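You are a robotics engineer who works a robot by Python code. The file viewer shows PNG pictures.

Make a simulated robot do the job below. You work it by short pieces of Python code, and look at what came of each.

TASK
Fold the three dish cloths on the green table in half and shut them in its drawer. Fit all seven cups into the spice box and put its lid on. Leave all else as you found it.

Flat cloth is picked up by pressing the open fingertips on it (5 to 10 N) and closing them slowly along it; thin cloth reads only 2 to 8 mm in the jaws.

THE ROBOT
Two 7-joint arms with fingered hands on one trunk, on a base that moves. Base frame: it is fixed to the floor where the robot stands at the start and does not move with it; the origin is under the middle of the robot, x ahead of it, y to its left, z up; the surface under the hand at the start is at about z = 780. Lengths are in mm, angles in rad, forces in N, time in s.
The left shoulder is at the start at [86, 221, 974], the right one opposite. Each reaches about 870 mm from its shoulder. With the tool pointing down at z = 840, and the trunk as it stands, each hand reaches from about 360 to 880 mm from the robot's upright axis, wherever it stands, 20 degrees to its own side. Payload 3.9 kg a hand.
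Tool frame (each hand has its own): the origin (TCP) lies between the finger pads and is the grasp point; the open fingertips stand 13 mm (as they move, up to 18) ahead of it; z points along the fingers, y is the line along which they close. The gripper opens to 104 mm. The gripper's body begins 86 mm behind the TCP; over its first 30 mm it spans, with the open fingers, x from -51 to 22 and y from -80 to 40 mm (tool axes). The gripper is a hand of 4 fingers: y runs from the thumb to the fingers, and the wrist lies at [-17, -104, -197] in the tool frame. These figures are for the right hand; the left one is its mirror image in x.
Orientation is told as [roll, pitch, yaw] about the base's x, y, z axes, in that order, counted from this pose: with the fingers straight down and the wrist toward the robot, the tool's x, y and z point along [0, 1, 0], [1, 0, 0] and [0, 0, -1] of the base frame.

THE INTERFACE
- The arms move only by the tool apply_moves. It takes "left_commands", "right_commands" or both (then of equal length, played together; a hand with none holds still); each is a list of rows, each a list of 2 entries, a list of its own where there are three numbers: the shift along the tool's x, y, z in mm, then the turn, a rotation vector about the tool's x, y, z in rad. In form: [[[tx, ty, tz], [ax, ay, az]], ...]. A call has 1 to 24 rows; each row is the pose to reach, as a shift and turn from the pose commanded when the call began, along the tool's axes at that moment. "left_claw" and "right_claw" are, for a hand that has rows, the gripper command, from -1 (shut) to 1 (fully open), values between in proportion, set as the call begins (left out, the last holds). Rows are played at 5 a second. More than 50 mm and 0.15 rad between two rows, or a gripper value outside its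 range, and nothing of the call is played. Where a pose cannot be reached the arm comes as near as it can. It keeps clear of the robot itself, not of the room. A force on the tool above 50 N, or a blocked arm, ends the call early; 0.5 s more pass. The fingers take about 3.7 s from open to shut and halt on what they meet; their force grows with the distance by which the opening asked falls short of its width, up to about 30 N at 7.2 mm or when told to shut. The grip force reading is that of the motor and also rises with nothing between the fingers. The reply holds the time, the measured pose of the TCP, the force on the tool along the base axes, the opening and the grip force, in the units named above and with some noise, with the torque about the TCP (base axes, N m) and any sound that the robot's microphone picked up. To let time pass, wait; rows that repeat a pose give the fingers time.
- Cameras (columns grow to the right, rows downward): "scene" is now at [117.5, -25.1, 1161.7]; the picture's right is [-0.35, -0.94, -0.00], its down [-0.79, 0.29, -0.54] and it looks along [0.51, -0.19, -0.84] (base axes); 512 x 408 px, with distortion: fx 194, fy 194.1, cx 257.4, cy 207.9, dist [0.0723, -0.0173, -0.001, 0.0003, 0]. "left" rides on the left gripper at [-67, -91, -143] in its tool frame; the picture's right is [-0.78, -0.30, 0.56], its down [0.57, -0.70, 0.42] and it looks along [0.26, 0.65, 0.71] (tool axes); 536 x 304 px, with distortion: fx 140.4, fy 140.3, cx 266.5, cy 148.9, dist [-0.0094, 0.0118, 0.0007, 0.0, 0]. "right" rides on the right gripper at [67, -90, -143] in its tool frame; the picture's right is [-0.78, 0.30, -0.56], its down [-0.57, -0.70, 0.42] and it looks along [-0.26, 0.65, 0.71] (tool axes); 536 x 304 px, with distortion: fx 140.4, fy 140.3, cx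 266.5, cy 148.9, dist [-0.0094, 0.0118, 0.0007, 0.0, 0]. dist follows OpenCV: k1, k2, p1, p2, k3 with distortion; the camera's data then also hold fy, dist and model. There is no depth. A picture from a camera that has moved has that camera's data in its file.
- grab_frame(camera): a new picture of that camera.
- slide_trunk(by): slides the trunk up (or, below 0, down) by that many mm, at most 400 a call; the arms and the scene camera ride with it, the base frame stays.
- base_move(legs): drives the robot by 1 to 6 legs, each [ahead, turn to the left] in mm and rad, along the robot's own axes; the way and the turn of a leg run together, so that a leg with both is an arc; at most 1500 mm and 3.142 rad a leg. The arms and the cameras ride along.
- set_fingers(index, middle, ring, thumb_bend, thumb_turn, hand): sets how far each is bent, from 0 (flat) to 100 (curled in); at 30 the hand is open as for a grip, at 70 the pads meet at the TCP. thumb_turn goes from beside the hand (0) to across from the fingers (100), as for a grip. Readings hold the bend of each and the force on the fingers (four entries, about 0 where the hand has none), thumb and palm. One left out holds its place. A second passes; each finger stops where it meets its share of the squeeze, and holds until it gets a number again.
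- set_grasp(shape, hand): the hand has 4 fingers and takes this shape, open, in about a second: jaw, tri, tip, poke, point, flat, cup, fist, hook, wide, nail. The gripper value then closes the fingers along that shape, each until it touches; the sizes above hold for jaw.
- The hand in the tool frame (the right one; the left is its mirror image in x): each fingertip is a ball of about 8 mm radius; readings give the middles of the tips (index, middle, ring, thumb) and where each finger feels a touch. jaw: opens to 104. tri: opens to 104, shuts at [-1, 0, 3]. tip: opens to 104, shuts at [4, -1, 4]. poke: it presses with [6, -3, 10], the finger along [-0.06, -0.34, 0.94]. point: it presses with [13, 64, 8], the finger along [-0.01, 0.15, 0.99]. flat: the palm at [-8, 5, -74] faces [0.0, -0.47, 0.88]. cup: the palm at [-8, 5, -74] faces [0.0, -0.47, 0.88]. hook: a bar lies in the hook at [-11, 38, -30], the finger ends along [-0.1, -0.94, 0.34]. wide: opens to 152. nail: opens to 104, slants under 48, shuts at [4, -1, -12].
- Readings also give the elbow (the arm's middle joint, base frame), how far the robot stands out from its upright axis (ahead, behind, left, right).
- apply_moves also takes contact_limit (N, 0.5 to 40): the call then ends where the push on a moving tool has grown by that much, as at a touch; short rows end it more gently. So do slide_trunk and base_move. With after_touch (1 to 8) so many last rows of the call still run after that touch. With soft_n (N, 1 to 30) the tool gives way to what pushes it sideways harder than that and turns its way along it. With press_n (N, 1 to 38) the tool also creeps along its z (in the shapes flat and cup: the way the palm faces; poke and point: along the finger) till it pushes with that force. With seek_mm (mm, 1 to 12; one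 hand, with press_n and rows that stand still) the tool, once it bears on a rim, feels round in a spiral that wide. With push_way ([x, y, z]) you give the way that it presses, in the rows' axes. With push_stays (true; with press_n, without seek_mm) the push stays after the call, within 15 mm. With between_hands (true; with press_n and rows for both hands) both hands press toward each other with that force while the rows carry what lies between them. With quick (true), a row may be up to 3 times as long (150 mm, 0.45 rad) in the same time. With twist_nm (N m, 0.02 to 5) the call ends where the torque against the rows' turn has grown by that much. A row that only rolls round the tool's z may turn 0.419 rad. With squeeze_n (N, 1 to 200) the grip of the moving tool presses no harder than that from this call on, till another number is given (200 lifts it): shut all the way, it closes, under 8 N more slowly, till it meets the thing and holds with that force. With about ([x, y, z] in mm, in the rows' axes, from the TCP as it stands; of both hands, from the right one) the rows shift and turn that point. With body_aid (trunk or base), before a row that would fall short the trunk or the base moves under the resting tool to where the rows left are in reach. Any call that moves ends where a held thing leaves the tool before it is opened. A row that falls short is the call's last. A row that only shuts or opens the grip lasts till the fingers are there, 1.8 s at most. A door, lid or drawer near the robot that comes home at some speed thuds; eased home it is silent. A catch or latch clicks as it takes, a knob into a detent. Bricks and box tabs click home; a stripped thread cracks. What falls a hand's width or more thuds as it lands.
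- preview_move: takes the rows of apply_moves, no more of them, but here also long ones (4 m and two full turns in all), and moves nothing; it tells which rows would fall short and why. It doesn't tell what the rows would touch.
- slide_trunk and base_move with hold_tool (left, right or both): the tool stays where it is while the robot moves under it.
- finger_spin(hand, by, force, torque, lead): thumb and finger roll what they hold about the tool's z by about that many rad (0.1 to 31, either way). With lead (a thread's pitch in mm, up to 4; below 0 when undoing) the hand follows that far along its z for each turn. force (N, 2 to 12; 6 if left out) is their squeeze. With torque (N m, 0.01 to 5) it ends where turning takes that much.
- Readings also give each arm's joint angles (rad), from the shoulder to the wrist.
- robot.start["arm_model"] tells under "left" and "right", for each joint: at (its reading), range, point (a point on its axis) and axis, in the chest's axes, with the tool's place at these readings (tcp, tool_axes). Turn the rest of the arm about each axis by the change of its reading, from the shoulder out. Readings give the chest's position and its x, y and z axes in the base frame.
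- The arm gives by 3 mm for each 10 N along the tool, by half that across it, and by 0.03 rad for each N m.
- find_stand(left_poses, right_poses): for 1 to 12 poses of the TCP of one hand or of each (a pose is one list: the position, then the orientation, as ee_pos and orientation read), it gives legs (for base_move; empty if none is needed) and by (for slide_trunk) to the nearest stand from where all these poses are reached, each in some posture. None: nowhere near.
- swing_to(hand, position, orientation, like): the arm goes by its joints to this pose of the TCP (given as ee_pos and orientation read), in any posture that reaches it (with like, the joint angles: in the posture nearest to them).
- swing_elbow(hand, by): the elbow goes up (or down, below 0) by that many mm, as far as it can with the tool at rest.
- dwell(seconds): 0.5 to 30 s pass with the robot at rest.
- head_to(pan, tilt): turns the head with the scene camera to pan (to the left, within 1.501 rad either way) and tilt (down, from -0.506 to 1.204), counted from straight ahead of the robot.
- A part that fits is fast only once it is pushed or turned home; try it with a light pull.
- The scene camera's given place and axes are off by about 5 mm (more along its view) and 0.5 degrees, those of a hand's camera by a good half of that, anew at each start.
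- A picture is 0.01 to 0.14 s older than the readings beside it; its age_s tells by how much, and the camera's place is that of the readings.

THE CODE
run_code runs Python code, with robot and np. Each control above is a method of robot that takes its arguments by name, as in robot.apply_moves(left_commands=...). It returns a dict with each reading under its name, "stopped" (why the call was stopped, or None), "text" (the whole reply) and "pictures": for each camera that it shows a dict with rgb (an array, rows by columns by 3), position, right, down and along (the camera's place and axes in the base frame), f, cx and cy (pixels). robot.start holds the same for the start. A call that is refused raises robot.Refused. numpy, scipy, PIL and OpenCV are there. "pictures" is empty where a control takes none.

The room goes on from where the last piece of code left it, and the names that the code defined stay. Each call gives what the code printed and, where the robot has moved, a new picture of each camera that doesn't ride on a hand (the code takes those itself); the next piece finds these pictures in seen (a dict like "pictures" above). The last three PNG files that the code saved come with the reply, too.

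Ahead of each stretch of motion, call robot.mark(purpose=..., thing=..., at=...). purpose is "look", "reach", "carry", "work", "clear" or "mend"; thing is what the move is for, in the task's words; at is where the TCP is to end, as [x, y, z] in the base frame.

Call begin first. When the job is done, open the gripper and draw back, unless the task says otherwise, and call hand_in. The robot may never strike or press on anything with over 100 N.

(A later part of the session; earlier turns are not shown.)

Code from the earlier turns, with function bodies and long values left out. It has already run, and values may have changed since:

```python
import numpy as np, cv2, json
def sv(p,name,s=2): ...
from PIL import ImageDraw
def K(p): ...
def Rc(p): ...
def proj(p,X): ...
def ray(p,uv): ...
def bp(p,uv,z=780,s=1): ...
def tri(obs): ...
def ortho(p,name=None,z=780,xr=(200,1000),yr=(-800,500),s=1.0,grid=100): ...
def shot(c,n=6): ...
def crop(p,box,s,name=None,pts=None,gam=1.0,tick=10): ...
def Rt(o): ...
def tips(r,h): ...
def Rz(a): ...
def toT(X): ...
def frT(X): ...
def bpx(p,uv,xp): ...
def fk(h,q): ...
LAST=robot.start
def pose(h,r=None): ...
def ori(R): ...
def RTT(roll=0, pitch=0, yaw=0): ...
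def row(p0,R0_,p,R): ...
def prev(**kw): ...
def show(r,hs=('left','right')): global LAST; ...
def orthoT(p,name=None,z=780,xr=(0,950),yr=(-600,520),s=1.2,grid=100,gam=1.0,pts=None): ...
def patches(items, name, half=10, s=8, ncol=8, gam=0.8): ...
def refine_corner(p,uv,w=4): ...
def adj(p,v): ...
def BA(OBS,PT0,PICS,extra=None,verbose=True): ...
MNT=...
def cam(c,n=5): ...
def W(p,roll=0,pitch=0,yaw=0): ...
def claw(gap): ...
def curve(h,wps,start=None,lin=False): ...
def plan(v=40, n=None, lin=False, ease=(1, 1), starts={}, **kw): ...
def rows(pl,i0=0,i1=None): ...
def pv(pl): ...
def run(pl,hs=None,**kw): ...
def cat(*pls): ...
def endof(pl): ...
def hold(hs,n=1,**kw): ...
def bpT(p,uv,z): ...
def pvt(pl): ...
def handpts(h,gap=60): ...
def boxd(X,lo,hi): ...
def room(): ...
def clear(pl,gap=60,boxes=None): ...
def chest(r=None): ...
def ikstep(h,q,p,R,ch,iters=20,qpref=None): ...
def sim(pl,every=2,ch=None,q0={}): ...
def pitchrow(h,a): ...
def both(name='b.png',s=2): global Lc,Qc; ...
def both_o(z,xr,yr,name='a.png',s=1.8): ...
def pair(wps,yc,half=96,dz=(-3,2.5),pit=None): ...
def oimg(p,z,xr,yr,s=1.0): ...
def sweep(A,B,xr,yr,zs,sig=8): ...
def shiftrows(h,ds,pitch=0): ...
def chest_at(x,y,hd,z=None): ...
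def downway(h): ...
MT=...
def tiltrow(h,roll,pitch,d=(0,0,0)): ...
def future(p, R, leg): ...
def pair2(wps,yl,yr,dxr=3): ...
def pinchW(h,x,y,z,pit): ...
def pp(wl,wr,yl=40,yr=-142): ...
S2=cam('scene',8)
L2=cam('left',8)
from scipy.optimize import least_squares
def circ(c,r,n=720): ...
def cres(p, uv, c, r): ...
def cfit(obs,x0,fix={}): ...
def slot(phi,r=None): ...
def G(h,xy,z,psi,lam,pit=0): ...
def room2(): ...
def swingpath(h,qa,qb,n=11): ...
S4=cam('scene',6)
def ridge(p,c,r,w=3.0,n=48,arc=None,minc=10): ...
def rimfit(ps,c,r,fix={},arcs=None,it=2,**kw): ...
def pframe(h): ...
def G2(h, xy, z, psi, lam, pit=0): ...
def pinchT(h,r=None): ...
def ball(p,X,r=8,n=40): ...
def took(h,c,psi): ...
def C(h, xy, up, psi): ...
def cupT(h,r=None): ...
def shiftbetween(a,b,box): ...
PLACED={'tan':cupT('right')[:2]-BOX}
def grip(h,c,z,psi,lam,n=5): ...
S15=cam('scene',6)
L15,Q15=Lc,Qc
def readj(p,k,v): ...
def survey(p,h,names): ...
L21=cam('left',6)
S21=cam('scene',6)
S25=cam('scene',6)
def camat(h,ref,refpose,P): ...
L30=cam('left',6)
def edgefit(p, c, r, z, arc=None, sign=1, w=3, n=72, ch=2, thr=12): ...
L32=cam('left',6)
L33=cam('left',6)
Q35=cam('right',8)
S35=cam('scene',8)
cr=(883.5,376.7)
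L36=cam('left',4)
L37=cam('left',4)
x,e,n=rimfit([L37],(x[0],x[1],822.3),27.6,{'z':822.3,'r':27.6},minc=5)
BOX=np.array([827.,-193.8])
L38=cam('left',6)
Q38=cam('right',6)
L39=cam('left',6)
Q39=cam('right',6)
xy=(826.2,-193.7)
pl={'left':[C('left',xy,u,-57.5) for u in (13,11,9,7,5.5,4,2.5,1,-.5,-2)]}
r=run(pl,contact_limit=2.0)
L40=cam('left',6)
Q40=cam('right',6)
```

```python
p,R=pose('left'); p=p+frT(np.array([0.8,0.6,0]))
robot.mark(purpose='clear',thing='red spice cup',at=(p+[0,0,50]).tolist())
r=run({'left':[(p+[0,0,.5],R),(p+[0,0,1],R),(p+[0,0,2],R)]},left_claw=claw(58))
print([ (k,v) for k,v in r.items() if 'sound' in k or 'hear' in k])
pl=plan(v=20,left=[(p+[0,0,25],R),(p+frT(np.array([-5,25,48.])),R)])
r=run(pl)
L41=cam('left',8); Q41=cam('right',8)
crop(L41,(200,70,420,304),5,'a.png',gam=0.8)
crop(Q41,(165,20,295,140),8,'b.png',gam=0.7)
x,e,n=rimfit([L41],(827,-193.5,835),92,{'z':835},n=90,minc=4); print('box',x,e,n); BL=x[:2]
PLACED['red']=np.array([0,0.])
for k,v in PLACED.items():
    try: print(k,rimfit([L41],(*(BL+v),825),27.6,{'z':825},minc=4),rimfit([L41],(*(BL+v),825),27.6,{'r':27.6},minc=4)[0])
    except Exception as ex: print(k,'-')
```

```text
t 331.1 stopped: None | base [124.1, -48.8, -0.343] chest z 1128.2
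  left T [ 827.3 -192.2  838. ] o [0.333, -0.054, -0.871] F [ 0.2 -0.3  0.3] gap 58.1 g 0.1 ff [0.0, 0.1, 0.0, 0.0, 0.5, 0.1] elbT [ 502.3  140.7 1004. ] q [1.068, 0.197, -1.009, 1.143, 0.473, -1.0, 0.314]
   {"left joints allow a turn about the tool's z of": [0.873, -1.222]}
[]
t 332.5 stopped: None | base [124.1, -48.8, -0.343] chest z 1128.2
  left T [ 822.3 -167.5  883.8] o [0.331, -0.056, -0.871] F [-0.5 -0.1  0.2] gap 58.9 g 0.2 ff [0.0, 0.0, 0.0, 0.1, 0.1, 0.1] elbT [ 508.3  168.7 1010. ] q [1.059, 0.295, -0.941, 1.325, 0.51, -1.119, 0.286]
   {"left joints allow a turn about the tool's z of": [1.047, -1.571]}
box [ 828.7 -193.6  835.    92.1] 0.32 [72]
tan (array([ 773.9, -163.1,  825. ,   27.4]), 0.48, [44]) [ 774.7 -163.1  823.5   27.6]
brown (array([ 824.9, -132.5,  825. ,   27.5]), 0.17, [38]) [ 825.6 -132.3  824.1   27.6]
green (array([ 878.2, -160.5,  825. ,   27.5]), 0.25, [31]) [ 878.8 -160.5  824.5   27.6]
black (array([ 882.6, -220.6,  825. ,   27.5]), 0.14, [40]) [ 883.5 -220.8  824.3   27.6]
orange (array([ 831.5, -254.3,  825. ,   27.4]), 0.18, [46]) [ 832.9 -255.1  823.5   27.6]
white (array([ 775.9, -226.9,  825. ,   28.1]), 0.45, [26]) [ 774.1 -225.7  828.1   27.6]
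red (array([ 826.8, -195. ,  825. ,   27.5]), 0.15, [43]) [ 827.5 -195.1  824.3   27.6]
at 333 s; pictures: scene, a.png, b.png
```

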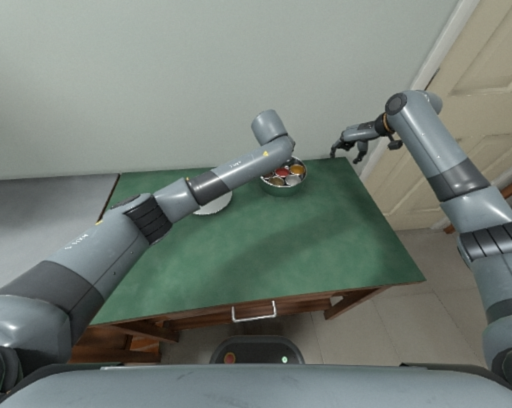

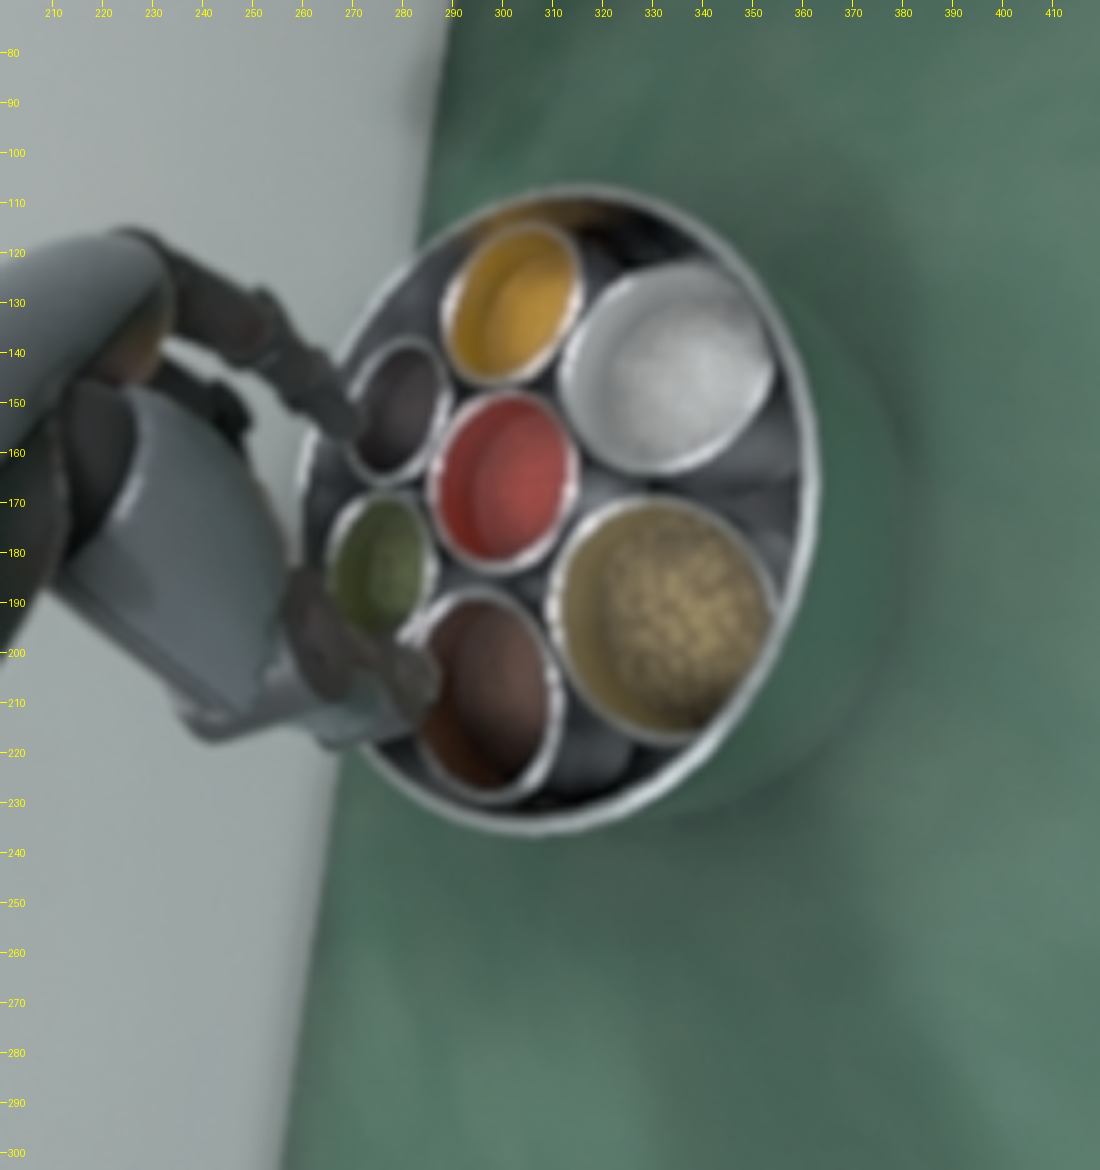

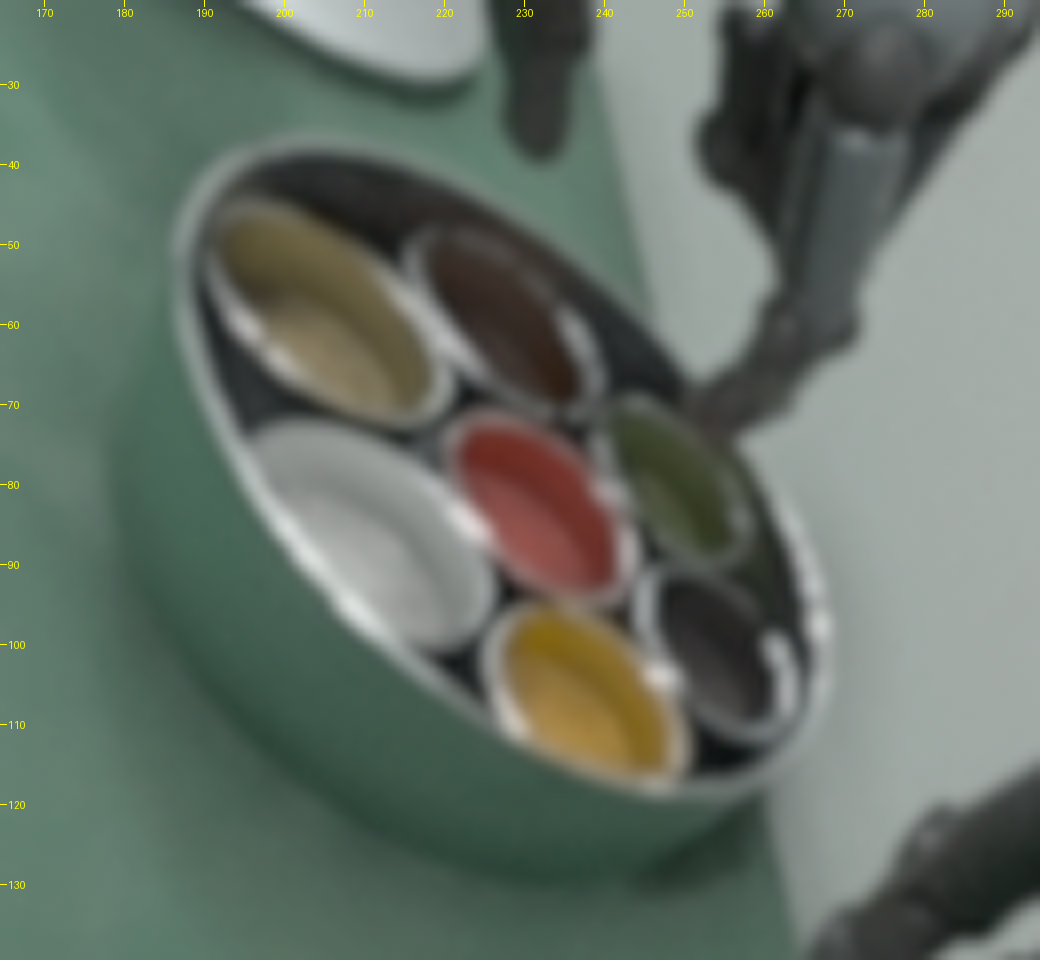

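```python
La=readj(L15,'L',MNT['L']); Lb=readj(L2,'L',MNT['L'])
obs=[]
for nm,p in [('L15',La),('L21',L21),('L30',L30),('L2',Lb)]:
    x,e,o=edgefit(p,(778,100),96,786,n=120,w=5,ch=0,thr=15); print(nm,x,e,len(o)); obs.append((p,o))
print('L all',cfit(obs,(778,100,786,96)))
so=[]
for p in (S2,S4,S15,S25,S35):
    x,e,o=edgefit(p,(777,100),96,789.5,n=90,ch=0); print('S',x,e,len(o)); so.append((p,o))
crop(L21,(270,30,420,150),7,'a.png',gam=0.7)
crop(La,(345,30,410,95),14,'b.png',gam=0.6)
```

```text
L15 [778.8  98.  786.   95.4] 0.26 83
L21 [780.   98.5 786.   95.5] 0.32 120
L30 [779.4  98.7 786.   95.3] 0.37 120
L2 [780.7 102.2 786.   95.6] 0.25 120
L all (array([777.1, 101.5, 789.5,  93.7]), 0.44)
S [775.5 100.1 789.5  95.1] 0.18 90
S [775.   99.9 789.5  95. ] 0.15 90
S [775.3  99.5 789.5  95.1] 0.19 90
S [775.4  99.7 789.5  95.1] 0.17 90
S [775.3  99.6 789.5  95.1] 0.18 90
at 333 s; pictures: a.png, b.png
```

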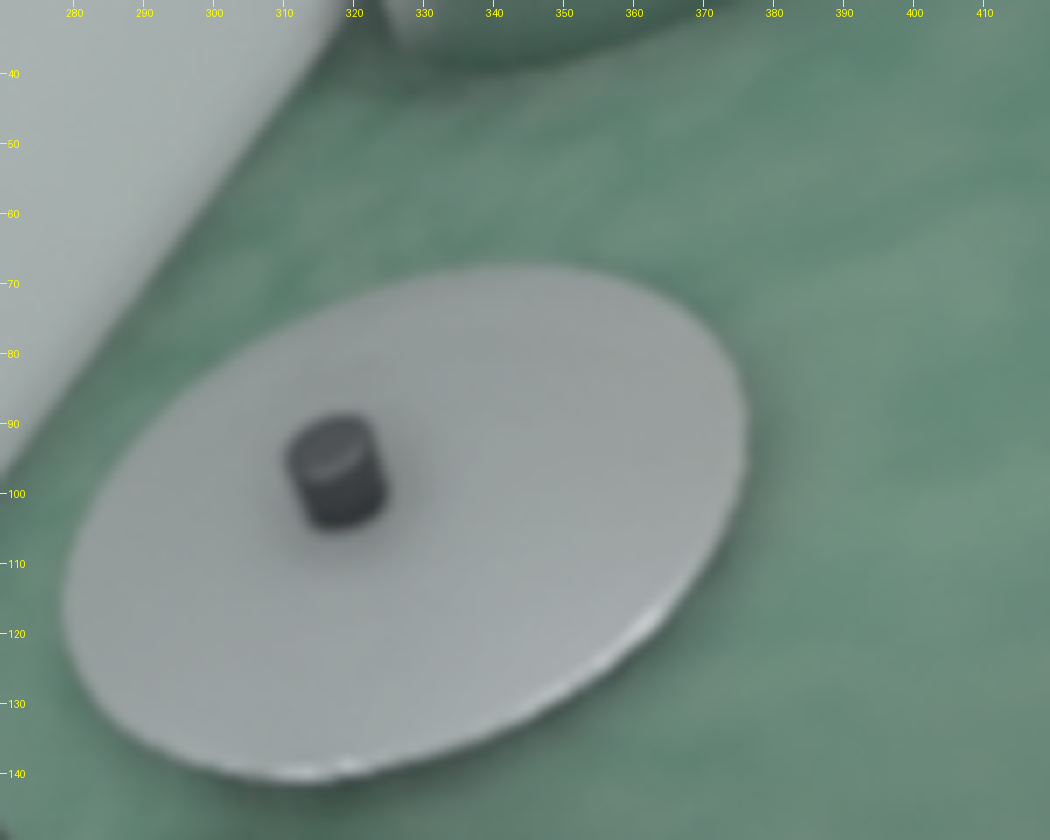

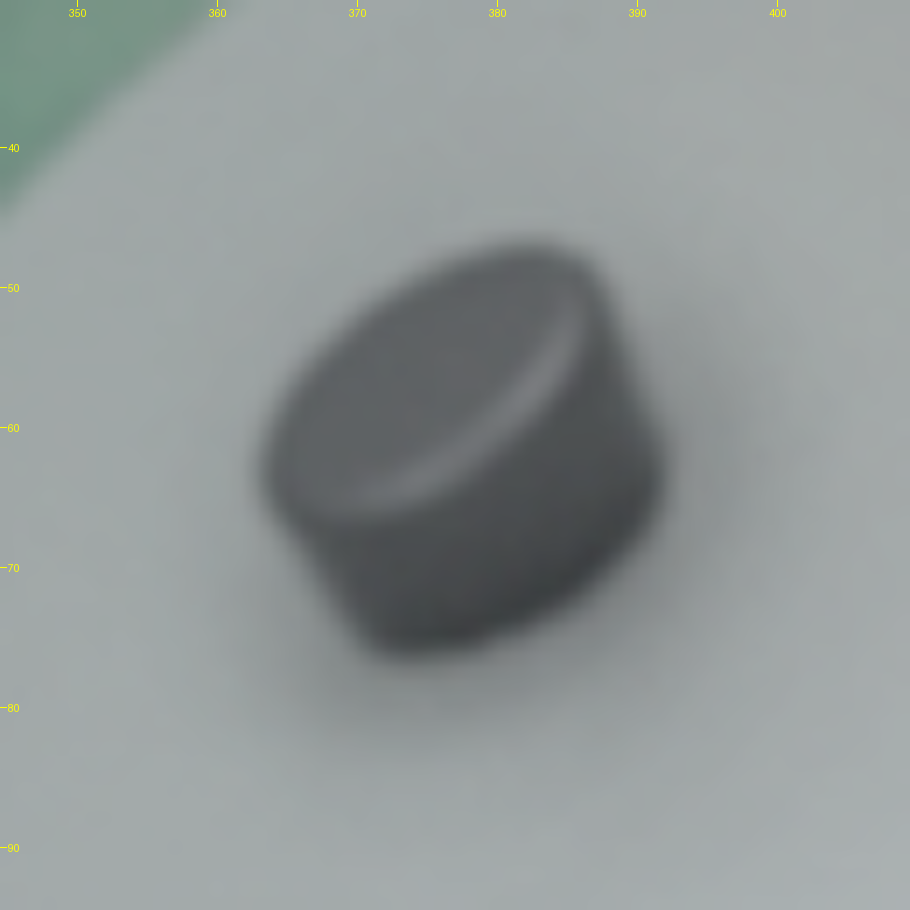

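```python
top15=[(363.2,63),(365,57.5),(370,52),(376,48.2),(382,46.7),(386.5,48),(385,56),(380,61.5),(374,65.5),(368,66.5)]
bot15=[(373,76.6),(378,76),(384,73.3),(389.5,69),(392,64)]
top21=[(310,95.5),(312,91.5),(318,88.5),(322,89.7),(320.5,95.5),(315,98.3)]
bot21=[(316,105.5),(320,105),(324,102)]
print('top',cfit([(La,top15),(L21,top21)],(779,99,806,10.5)),'bot',cfit([(La,bot15),(L21,bot21)],(779,99,788,10.5)))
for cx,cy,zz in [(779.3,98.4,786),(777.5,101,789)]:
    print(zz,'top',cfit([(La,top15),(L21,top21)],(cx,cy,806,10.5),{'x':cx,'y':cy}),'bot',cfit([(La,bot15),(L21,bot21)],(cx,cy,788,10.5),{'x':cx,'y':cy}))
for ps in (-45,-60,-75):
    for nm,xy,z in [('pick',(778,100),803),('place',(827,-193.5),855),('hover',(827,-193.5),885)]:
        q,e,pts=ikstep('left',np.array(LAST['left_joint angles']),*G('left',xy,z,ps,0),chest(),80); print(ps,nm,q.round(2).tolist(),round(e))
for ps in (15,35):
    for nm,xy,z in [('pick',(778,100),803),('place',(827,-193.5),855)]:
        q,e,pts=ikstep('right',np.array(LAST['right_joint angles']),*G('right',xy,z,ps,0),chest(),80); print('R',ps,nm,q.round(2).tolist(),round(e))
```

```text
top (array([776.7, 101.4, 812.6,  12.1]), 0.16) bot (array([776. , 102.9, 792.4,  12. ]), 0.13)
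786 top (array([779.3,  98.4, 809. ,  12.5]), 0.42) bot (array([779.3,  98.4, 788.5,  13.6]), 0.34)
789 top (array([777.5, 101. , 812. ,  12.2]), 0.29) bot (array([777.5, 101. , 790.7,  12.7]), 0.22)
-45 pick [0.54, 0.87, -0.6, 1.74, 1.02, -1.03, 0.01] 0
-45 place [1.12, 0.17, -0.83, 1.03, 0.79, -1.05, 0.24] 0
-45 hover [1.15, 0.19, -0.81, 1.07, 0.81, -1.11, 0.25] 0
-60 pick [0.62, 0.89, -0.62, 1.65, 1.29, -1.05, -0.36] 0
-60 place [1.19, 0.18, -0.83, 0.93, 1.06, -1.03, -0.14] 0
-60 hover [1.22, 0.2, -0.8, 0.97, 1.06, -1.08, -0.12] 0
-75 pick [0.71, 0.88, -0.65, 1.52, 1.51, -1.14, -0.71] 0
-75 place [1.31, 0.12, -0.81, 0.67, 1.34, -1.07, -0.59] 0
-75 hover [1.33, 0.15, -0.79, 0.74, 1.33, -1.12, -0.54] 0
R 15 pick [1.0, -0.11, -0.94, 1.02, 0.3, -1.14, 0.81] 0
R 15 place [0.84, 0.49, -0.65, 1.42, 0.66, -1.19, 0.38] 0
R 35 pick [1.02, -0.03, -0.93, 1.06, 0.57, -1.03, 0.4] 0
R 35 place [0.89, 0.52, -0.62, 1.34, 0.96, -1.16, -0.07] 0
at 333 s; pictures: none, as the robot has not moved
```

```python
KN=np.array([1.2,1.0,3.6])
def K3(xy,z,psi):
    p,R=G('left',xy,z,psi,0); return p-R@KN,R
ck=(777.5,100.5)
robot.mark(purpose='reach',thing='lid of the spice box',at=K3(ck,800,-50)[0].tolist())
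r=show(robot.set_grasp(shape='tri',hand='left'),('left',)); print(r['left_fingertips'])
pl=plan(v=36,left=[G('left',(800,-20),885,-50,10),K3((778,92),860,-50),K3(ck,832,-50)])
print(len(pl['left']),pvt(pl))
r=run(pl,left_claw=claw(44)); print(r['left_fingertips'])
L42=cam('left',6); S42=cam('scene',8); Q42=cam('right',8)
for z in (787,790): print(edgefit(L42,ck,94.5,z,n=120,w=4,ch=0,thr=15,arc=[(120,340)])[:2])
t=tips(r,'left')[[0,1,3]]
crop(L42,(200,90,380,280),5.5,'a.png',gam=0.7,pts=np.r_[frT(circ((*ck,811),12,20)),frT(circ((*ck,790),12,20)),frT(circ((*ck,789),94.3,60))])
crop(S42,(250,145,315,200),14,'c.png',gam=0.8)
```

```text
t 333.4 stopped: None | base [124.1, -48.8, -0.343] chest z 1128.2
  left T [ 822.4 -167.9  883.9] o [0.333, -0.054, -0.871] F [-0.5 -0.1  0.3] gap 99.4 g 0.0 ff [0.0, 0.0, 0.0, 0.0, 0.0, 0.0] elbT [ 508.3  168.7 1010. ] q [1.059, 0.293, -0.942, 1.323, 0.511, -1.119, 0.286]
[[-12.2, 58.7, 2.8], [11.1, 54.2, 3.9], [29.7, -7.0, -53.6], [0.1, -59.0, 1.1]]
11 every row is in reach
t 336.1 stopped: None | base [124.1, -48.8, -0.343] chest z 1128.5
  left T [775.2 101.3 835.3] o [-0.002, -0.002, -0.869] F [-0.4 -0.1  0.1] gap 43.9 g 0.0 ff [0.0, 0.0, 0.1, 0.1, 0.0, 0.0] elbT [418.  365.7 981.9] q [0.553, 0.866, -0.513, 1.766, 1.103, -1.129, -0.103]
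   {"left joints allow a turn about the tool's z of": [1.92, -1.92]}
[[-8.7, 30.1, 3.3], [10.7, 30.9, 3.9], [29.7, -7.0, -53.6], [-0.4, -30.9, 2.8]]
(array([776.9,  97.8, 787. ,  94.3]), 0.57)
(array([775.2,  98.2, 790. ,  92.8]), 0.57)
at 336 s; pictures: scene, a.png, c.png
```

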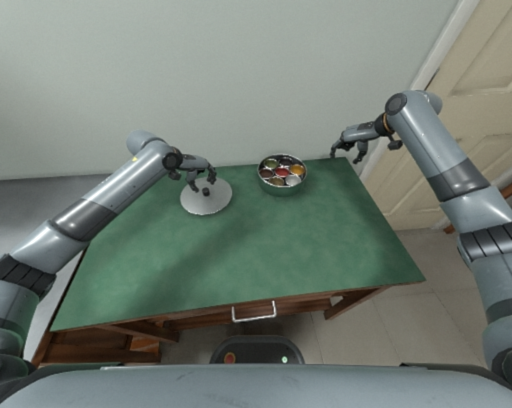

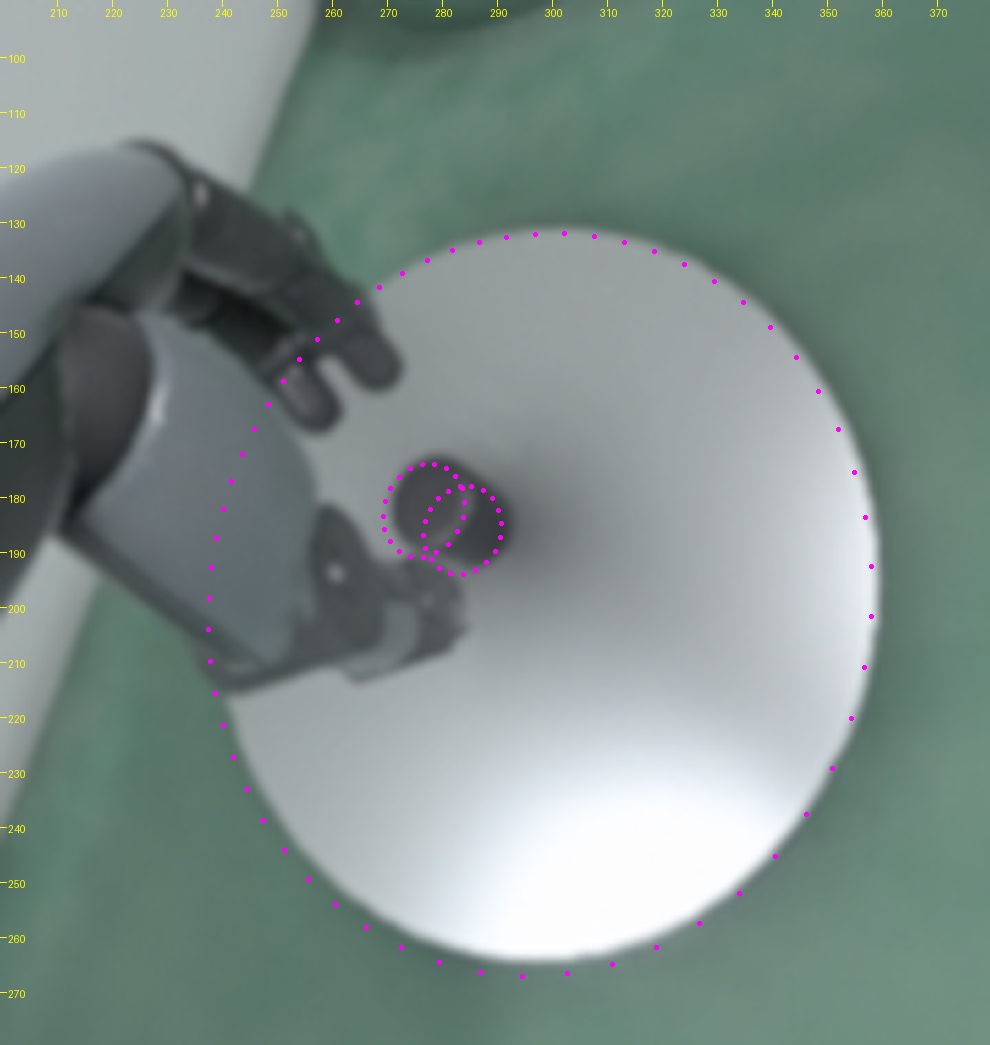

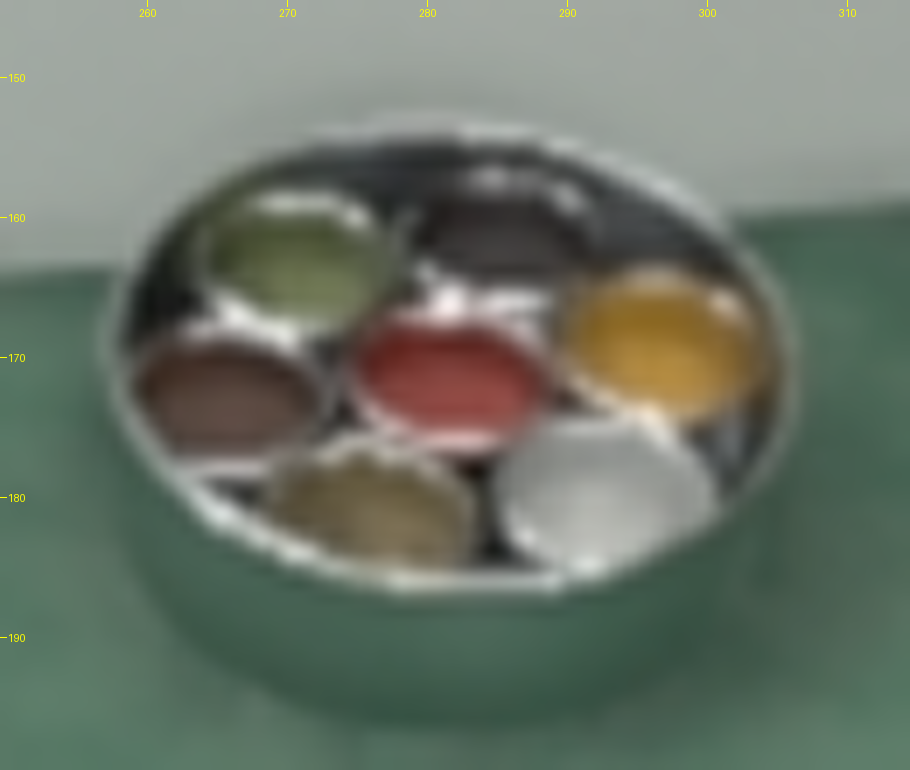

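```python
ck=(776,98.3)
pl=plan(v=12,left=[K3(ck,800.5,-50)])
r=run(pl)
p,R=K3(ck,800.5,-50)
r=run({'left':[(p,R)]*7},left_claw=-1,squeeze_n=25); print(r['left_fingertips'],r['left_touch'],MT(r))
L43=cam('left',6); S43=cam('scene',6)
for z in (787,790): print(edgefit(L43,ck,94.5,z,n=120,w=4,ch=0,thr=15,arc=[(120,340)])[:2])
print(edgefit(S43,(775.3,99.6),95,789.5,n=90,ch=0,arc=[(130,330)])[:2],edgefit(S35,(775.3,99.6),95,789.5,n=90,ch=0,arc=[(130,330)])[:2])
crop(L43,(190,90,380,290),5.5,'a.png',gam=0.7)
```

```text
t 337.3 stopped: None | base [124.1, -48.8, -0.343] chest z 1128.5
  left T [774.6  97.5 804. ] o [-0.002, 0.0, -0.869] F [-0.4 -0.2  0. ] gap 43.9 g 0.1 ff [0.0, 0.0, 0.0, 0.0, 0.0, 0.0] elbT [414.1 360.3 971.1] q [0.529, 0.834, -0.548, 1.728, 1.065, -1.077, -0.122]
   {"left joints allow a turn about the tool's z of": [1.745, -2.094]}
t 339.2 stopped: None | base [124.1, -48.8, -0.343] chest z 1128.5
  left T [773.9  98.7 804.1] o [0.005, 0.007, -0.878] F [-0.8  0.1  0.2] gap 17.5 g 17.5 ff [5.3, 4.7, 0.0, 0.1, 10.4, 0.0] elbT [414.1 360.6 971.8] q [0.531, 0.838, -0.55, 1.73, 1.066, -1.082, -0.129]
   {"left joints allow a turn about the tool's z of": [1.745, -2.094]}
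[[-9.1, 13.9, 4.5], [11.8, 14.2, 2.4], [29.6, -7.0, -57.4], [-0.4, -21.2, 3.1]] [[-4.9, 9.0, 4.0], [7.5, 8.8, 3.7], None, [0.1, -14.5, 3.6]] {'left': [0.02, -0.05, 0.03], 'right': [-0.03, -0.07, -0.04]}
(array([776.3,  98.5, 787. ,  93.9]), 0.27)
(array([774.2,  99. , 790. ,  92.2]), 0.27)
(array([774.9, 100.4, 789.5,  95.4]), 0.18) (array([774.8,  99.9, 789.5,  95.1]), 0.17)
at 339 s; pictures: scene, a.png
```

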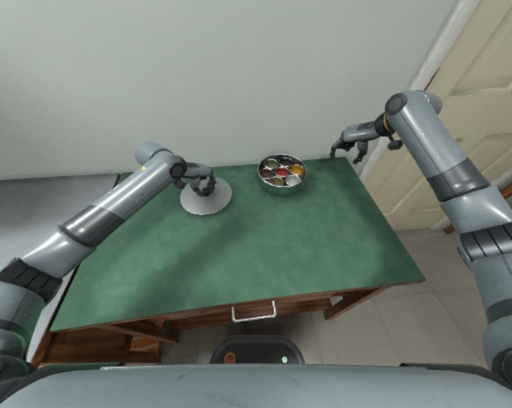

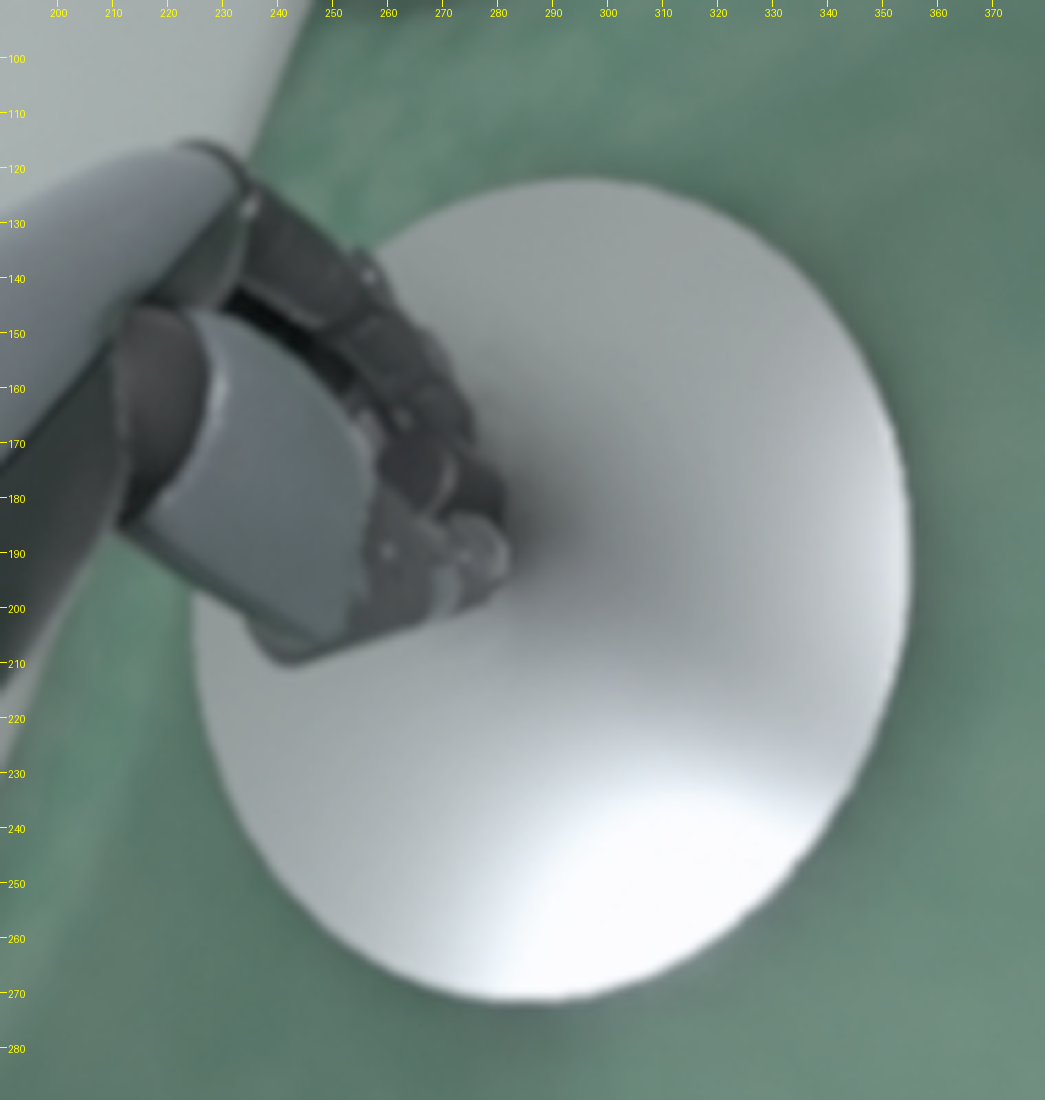

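```python
took('left',(776.3,98.5,787),-50)
BOX=np.array([827.5,-194.0])
pl=plan(v=30,left=[C('left',(777,95),35,-50),C('left',(790,20),78,-50),C('left',(820,-160),82,-50),C('left',BOX,72,-50)])
print(len(pl['left']),pvt(pl))
robot.mark(purpose='carry',thing='lid of the spice box',at=C('left',BOX,50,-50)[0].tolist())
r=run(pl); print(cupT('left'),r['left_fingertips'],r['left_touch'],MT(r))
L44=cam('left',8); S44=cam('scene',8); Q44=cam('right',8)
c=cupT('left'); print(edgefit(L44,c,94,c[2],n=120,w=4,ch=0,thr=12,arc=[(120,340)])[:2])
crop(L44,(190,90,400,300),5,'a.png',gam=0.7)
crop(Q44,(165,10,295,140),8,'b.png',gam=0.7)
crop(S44,(245,130,320,200),14,'c.png',gam=0.8)
```

```text
14 every row is in reach
t 342.5 stopped: None | base [124.1, -48.8, -0.343] chest z 1128.5
  left T [ 825.8 -193.5  878.5] o [0.002, 0.007, -0.878] F [-0.5 -0.2 -1.4] gap 15.1 g 25.2 ff [12.3, 12.1, 0.1, 0.0, 23.5, 0.1] elbT [ 515.3  133.1 1036.1] q [1.168, 0.199, -0.822, 1.042, 0.894, -1.087, 0.129]
   {"left joints allow a turn about the tool's z of": [0.524, -1.396]}
[ 828.2 -193.8  861.4] [[-9.1, 13.9, 4.5], [11.8, 14.2, 2.4], [30.0, -4.6, -63.9], [0.2, -18.3, 1.2]] [[-5.7, 9.9, 3.7], [7.5, 9.9, 4.0], None, [0.5, -13.5, 2.5]] {'left': [0.02, -0.06, 0.03], 'right': [-0.03, -0.05, -0.04]}
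(array([ 829.4, -194.7,  861.4,   94.4]), 0.31)
at 342 s; pictures: scene, a.png, b.png, c.png
```

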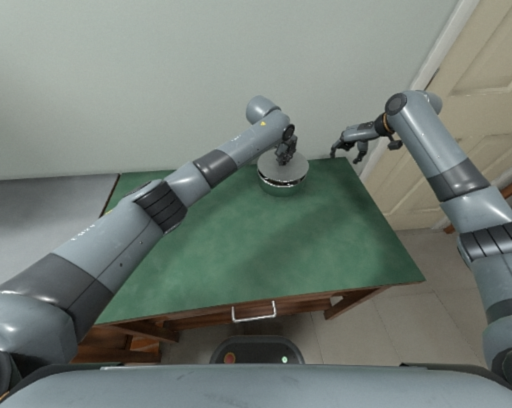

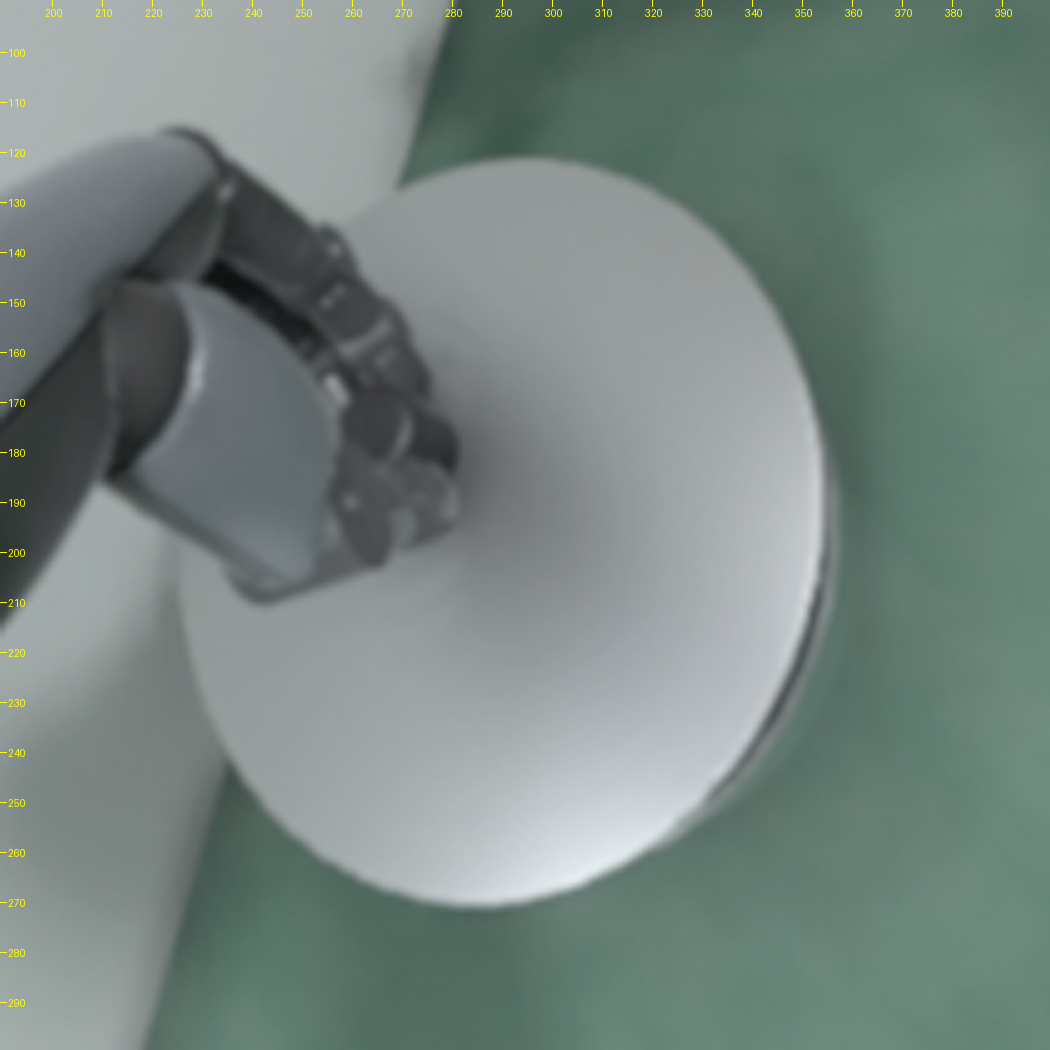

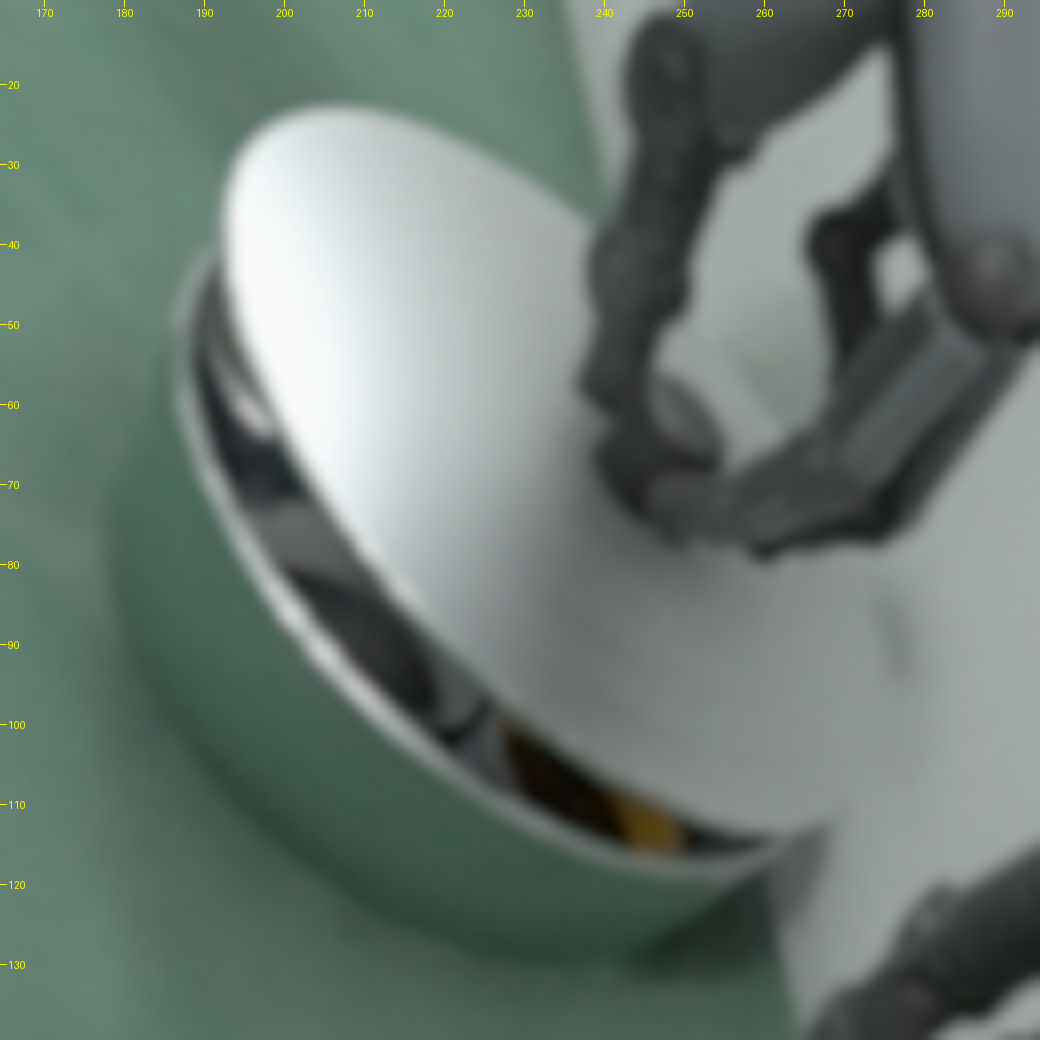

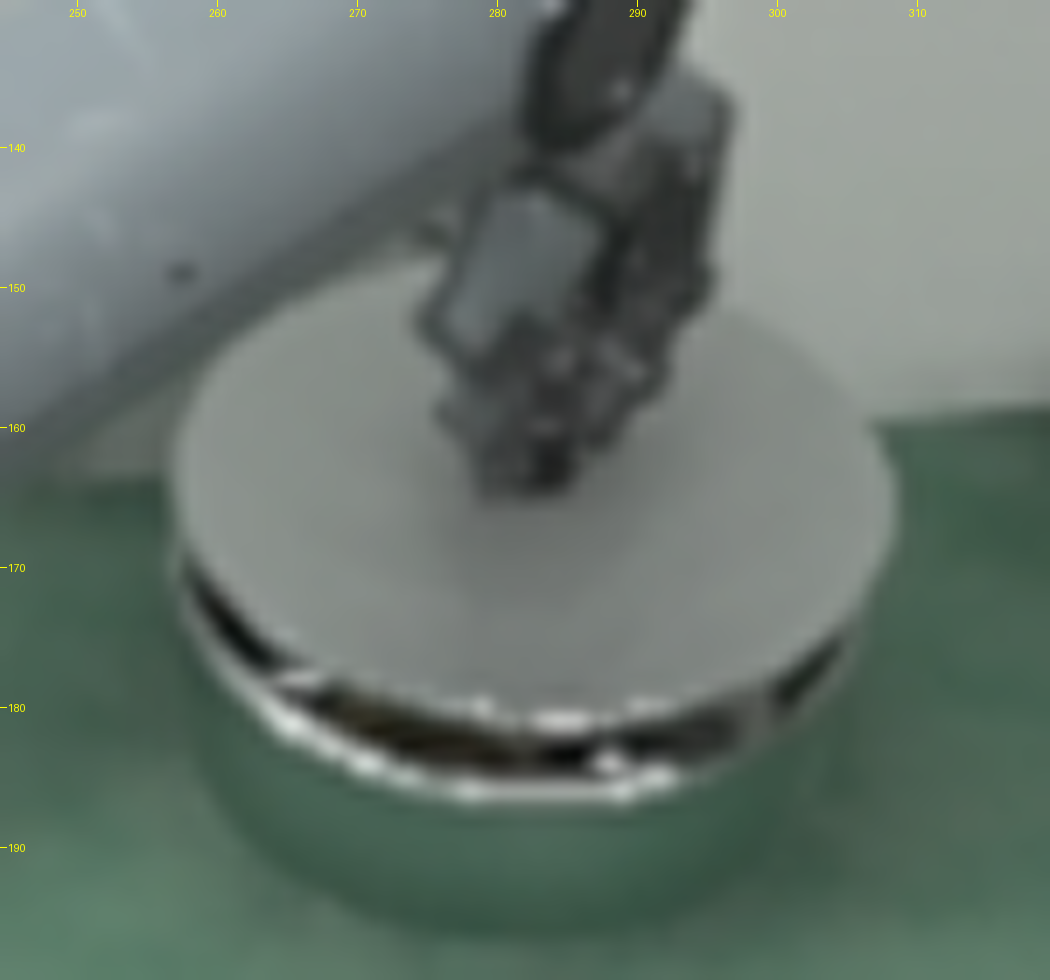

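```python
bq=rimfit([Q42],(823,-196,841),92,{'z':841},n=120,minc=4); bs=rimfit([S42],(826,-192,838.5),92,{'z':838.5},n=120,minc=4); print('box Q',bq,'S',bs)
bq2=rimfit([Q44],bq[0][:3],bq[0][3],{'z':841,'r':bq[0][3]},arcs=[[(140,290)]],n=120,minc=4); print('box Q now',bq2)
def lidobs(Lp,Sp,Qp,up):
    c=cupT('left')
    xl,e,ol=edgefit(Lp,c,94,c[2],n=120,w=3,ch=0,thr=12,arc=[(100,340)])
    xs,es,os_=edgefit(Sp,bs[0][:2],95,838.5+up,n=120,w=2,ch=0,thr=12,arc=[(80,290)])
    xq,eq,oq=edgefit(Qp,bq[0][:2],94,841+up,n=120,w=3,ch=0,thr=12,arc=[(50,300)])
    print('L',xl,e,len(ol),'| S rel',xs[:2]-bs[0][:2],xs[3].round(1),es,len(os_),'| Q rel',xq[:2]-bq[0][:2],xq[3].round(1),eq,len(oq))
    return ol,os_,oq
for up in (24,26.4,29): o3=lidobs(L44,S44,Q44,up)
def tiltfit(p,o,c,r):
    d=toT(ray(p,o)); P=toT(p['position'])
    def res(v):
        n=np.array([v[3],v[4],1.]); t=((v[:3]-P)@n)/(d@n); return np.linalg.norm(P+d*t[:,None]-v[:3],axis=1)-r
    s=least_squares(res,np.r_[c,0,0],loss='soft_l1',f_scale=.3,x_scale=[1,1,1,.01,.01]); return s.x,np.std(s.fun)
c=cupT('left')
v,e=tiltfit(L44,o3[0],c,94); print('now',v[:3],v[3:].round(4).tolist(),e)
xl,e,ol=edgefit(L43,ck,94,787,n=120,w=3,ch=0,thr=12,arc=[(100,340)]); v,e=tiltfit(L43,ol,np.r_[ck,787],94); print('on table',v[:3],v[3:].round(4).tolist(),e)
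xl,e,ol=edgefit(L42,ck,94,787,n=120,w=3,ch=0,thr=12,arc=[(100,340)]); v,e=tiltfit(L42,ol,np.r_[ck,787],94); print('on table',v[:3],v[3:].round(4).tolist(),e)
for nm,p in (('L32',L32),('L38',L38),('L41',L41),('L33',L33)):
    o=ridge(p,np.array([827.5,-194,835]),92,n=120,minc=4); v,e=tiltfit(p,o,np.array([827.5,-194,835]),91.8); print('box',nm,v[:3],v[3:].round(4).tolist(),round(e,2))
print('box L now',rimfit([L44],(827.5,-194,835),91.8,{'z':835,'r':91.8,'y':-194},arcs=[[(160,215)]],n=180,minc=3))
```

```text
box Q (array([ 822.2, -198.2,  841. ,   91. ]), 0.22, [107]) S (array([ 827.4, -192.4,  838.5,   92.9]), 0.2, [92])
box Q now (array([ 821.7, -197.7,  841. ,   91. ]), 0.12, [44])
L [ 829.2 -194.7  861.4   94.3] 0.31 65 | S rel [ 0.3 -0.7] 94.7 0.32 66 | Q rel [4.3 2.8] 95.2 0.34 73
L [ 829.2 -194.7  861.4   94.3] 0.31 65 | S rel [-2.6  0.2] 94.2 0.32 66 | Q rel [ 1.9 -0.7] 93.8 0.34 73
L [ 829.2 -194.7  861.4   94.3] 0.31 65 | S rel [-5.7  1. ] 93.7 0.32 66 | Q rel [-0.8 -4.4] 92.2 0.34 73
now [ 829.  -194.3  860.9] [0.0138, 0.0185] 0.5954330493343813
on table [776.4  98.5 786.6] [-0.0066, 0.0041] 0.604253691374192
on table [776.6  97.7 787.8] [-0.0154, -0.0053] 1.120080842468156
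box L32 [ 828.  -194.8  835. ] [-0.0095, 0.0115] 0.3
box L38 [ 828.4 -193.5  835. ] [-0.0116, 0.0082] 1.07
box L41 [ 828.7 -193.5  835. ] [-0.0144, 0.0061] 0.33
box L33 [ 827.3 -194.4  834.3] [-0.0081, 0.0092] 0.38
box L now (array([ 827. , -194. ,  835. ,   91.8]), 0.46, [12])
at 342 s; pictures: none, as the robot has not moved
```

```python
def boxframe(p,c0,r=91.8):
    o=ridge(p,np.array(c0,float),r,n=144,minc=4,w=2); v,e=tiltfit(p,o,np.array(c0,float),r); return v,e
for nm,p,c0 in (('Q42',Q42,(822,-198,841)),('Q35',Q35,(822,-198,841)),('S42',S42,(826,-192,838.5)),('S35',S35,(826,-192,838.5)),('S15',S15,(826,-192,838.5))):
    v,e=boxframe(p,c0); print(nm,v[:3],v[3:].round(4).tolist(),round(e,2))
cQ=cfit([(Q42,ridge(Q42,np.array([822,-198,841.]),91.5,n=144,minc=4,w=2))],(822,-198,841,91.8),{'r':91.8})[0][:3]
cS=cfit([(p,ridge(p,np.array([826,-192,838.5]),92,n=144,minc=4,w=2)) for p in (S15,S21,S25)],(826,-192,838.5,91.8),{'z':838.5})[0]; print(cQ,cS); cS=cS[:3]
cL=np.array([827.8,-194.2,835])
def joint(views,r=94,fixtilt=False):
    D=[(toT(ray(p,o)),toT(p['position'])-c,w) for p,o,c,w in views]
    def res(v):
        n=np.array([v[3],v[4],1.]); out=[]
        for d,P,w in D:
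            t=((v[:3]-P)@n)/(d@n); out.append(w*(np.linalg.norm(P+d*t[:,None]-v[:3],axis=1)-r))
        return np.concatenate(out+[np.array([v[3],v[4]])*(1e4 if fixtilt else 0)])
    s=least_squares(res,np.r_[0,0,25,0,0.],loss='soft_l1',f_scale=.5,x_scale=[1,1,1,.01,.01]); return s.x[:3],s.x[3:].round(4).tolist(),round(float(np.std(s.fun)),2)
ol,os_,oq=lidobs(L44,S44,Q44,26)
for r_ in (93.5,94.2,95):
    print(r_,'SQ',joint([(S44,os_,cS,.5),(Q44,oq,cQ,1)],r_),'all',joint([(S44,os_,cS,.5),(Q44,oq,cQ,1),(L44,ol,cL,1)],r_))
def dots(p,o,box,s,name):
    I=crop(p,box,s,None,gam=0.7); d=ImageDraw.Draw(I)
    for q in o:
        u,v=(q[0]-box[0]+.5)*s,(q[1]-box[1]+.5)*s; d.ellipse([u-2,v-2,u+2,v+2],fill=(255,0,255))
    I.save(name)
dots(Q44,oq,(165,10,295,140),7,'a.png'); dots(L44,ol,(210,100,380,290),5,'b.png')
```

```text
Q42 [ 823.3 -196.3  839.7] [-0.0037, 0.006] 0.46
Q35 [ 823.3 -196.2  839.7] [-0.003, 0.0045] 0.5
S42 [ 820.9 -190.6  844.2] [-0.0075, -0.0076] 0.78
S35 [ 821.9 -191.   843.2] [-0.0107, -0.0067] 0.98
S15 [ 826.2 -192.1  838. ] [-0.0055, -0.0136] 0.91
[ 823.6 -196.1  839.3] [ 826.5 -192.1  838.5   92.2]
L [ 829.2 -194.7  861.4   94.3] 0.31 65 | S rel [-2.1  0. ] 94.3 0.32 66 | Q rel [ 2.3 -0.1] 94.0 0.34 73
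93.5 SQ (array([ 0.4, -0.4, 25.7]), [0.0115, -0.005], 1.01) all (array([ 0.3, -0.8, 26.2]), [0.0088, -0.0011], 0.95)
94.2 SQ (array([ 1. , -0.4, 25.6]), [0.0126, -0.0013], 0.97) all (array([ 1.1, -0.6, 25.9]), [0.0106, 0.0008], 0.9)
95 SQ (array([ 1.8, -0.2, 25.5]), [0.0124, 0.0037], 0.95) all (array([ 2.1, -0.3, 25.6]), [0.0122, 0.003], 0.92)
at 342 s; pictures: a.png, b.png
```

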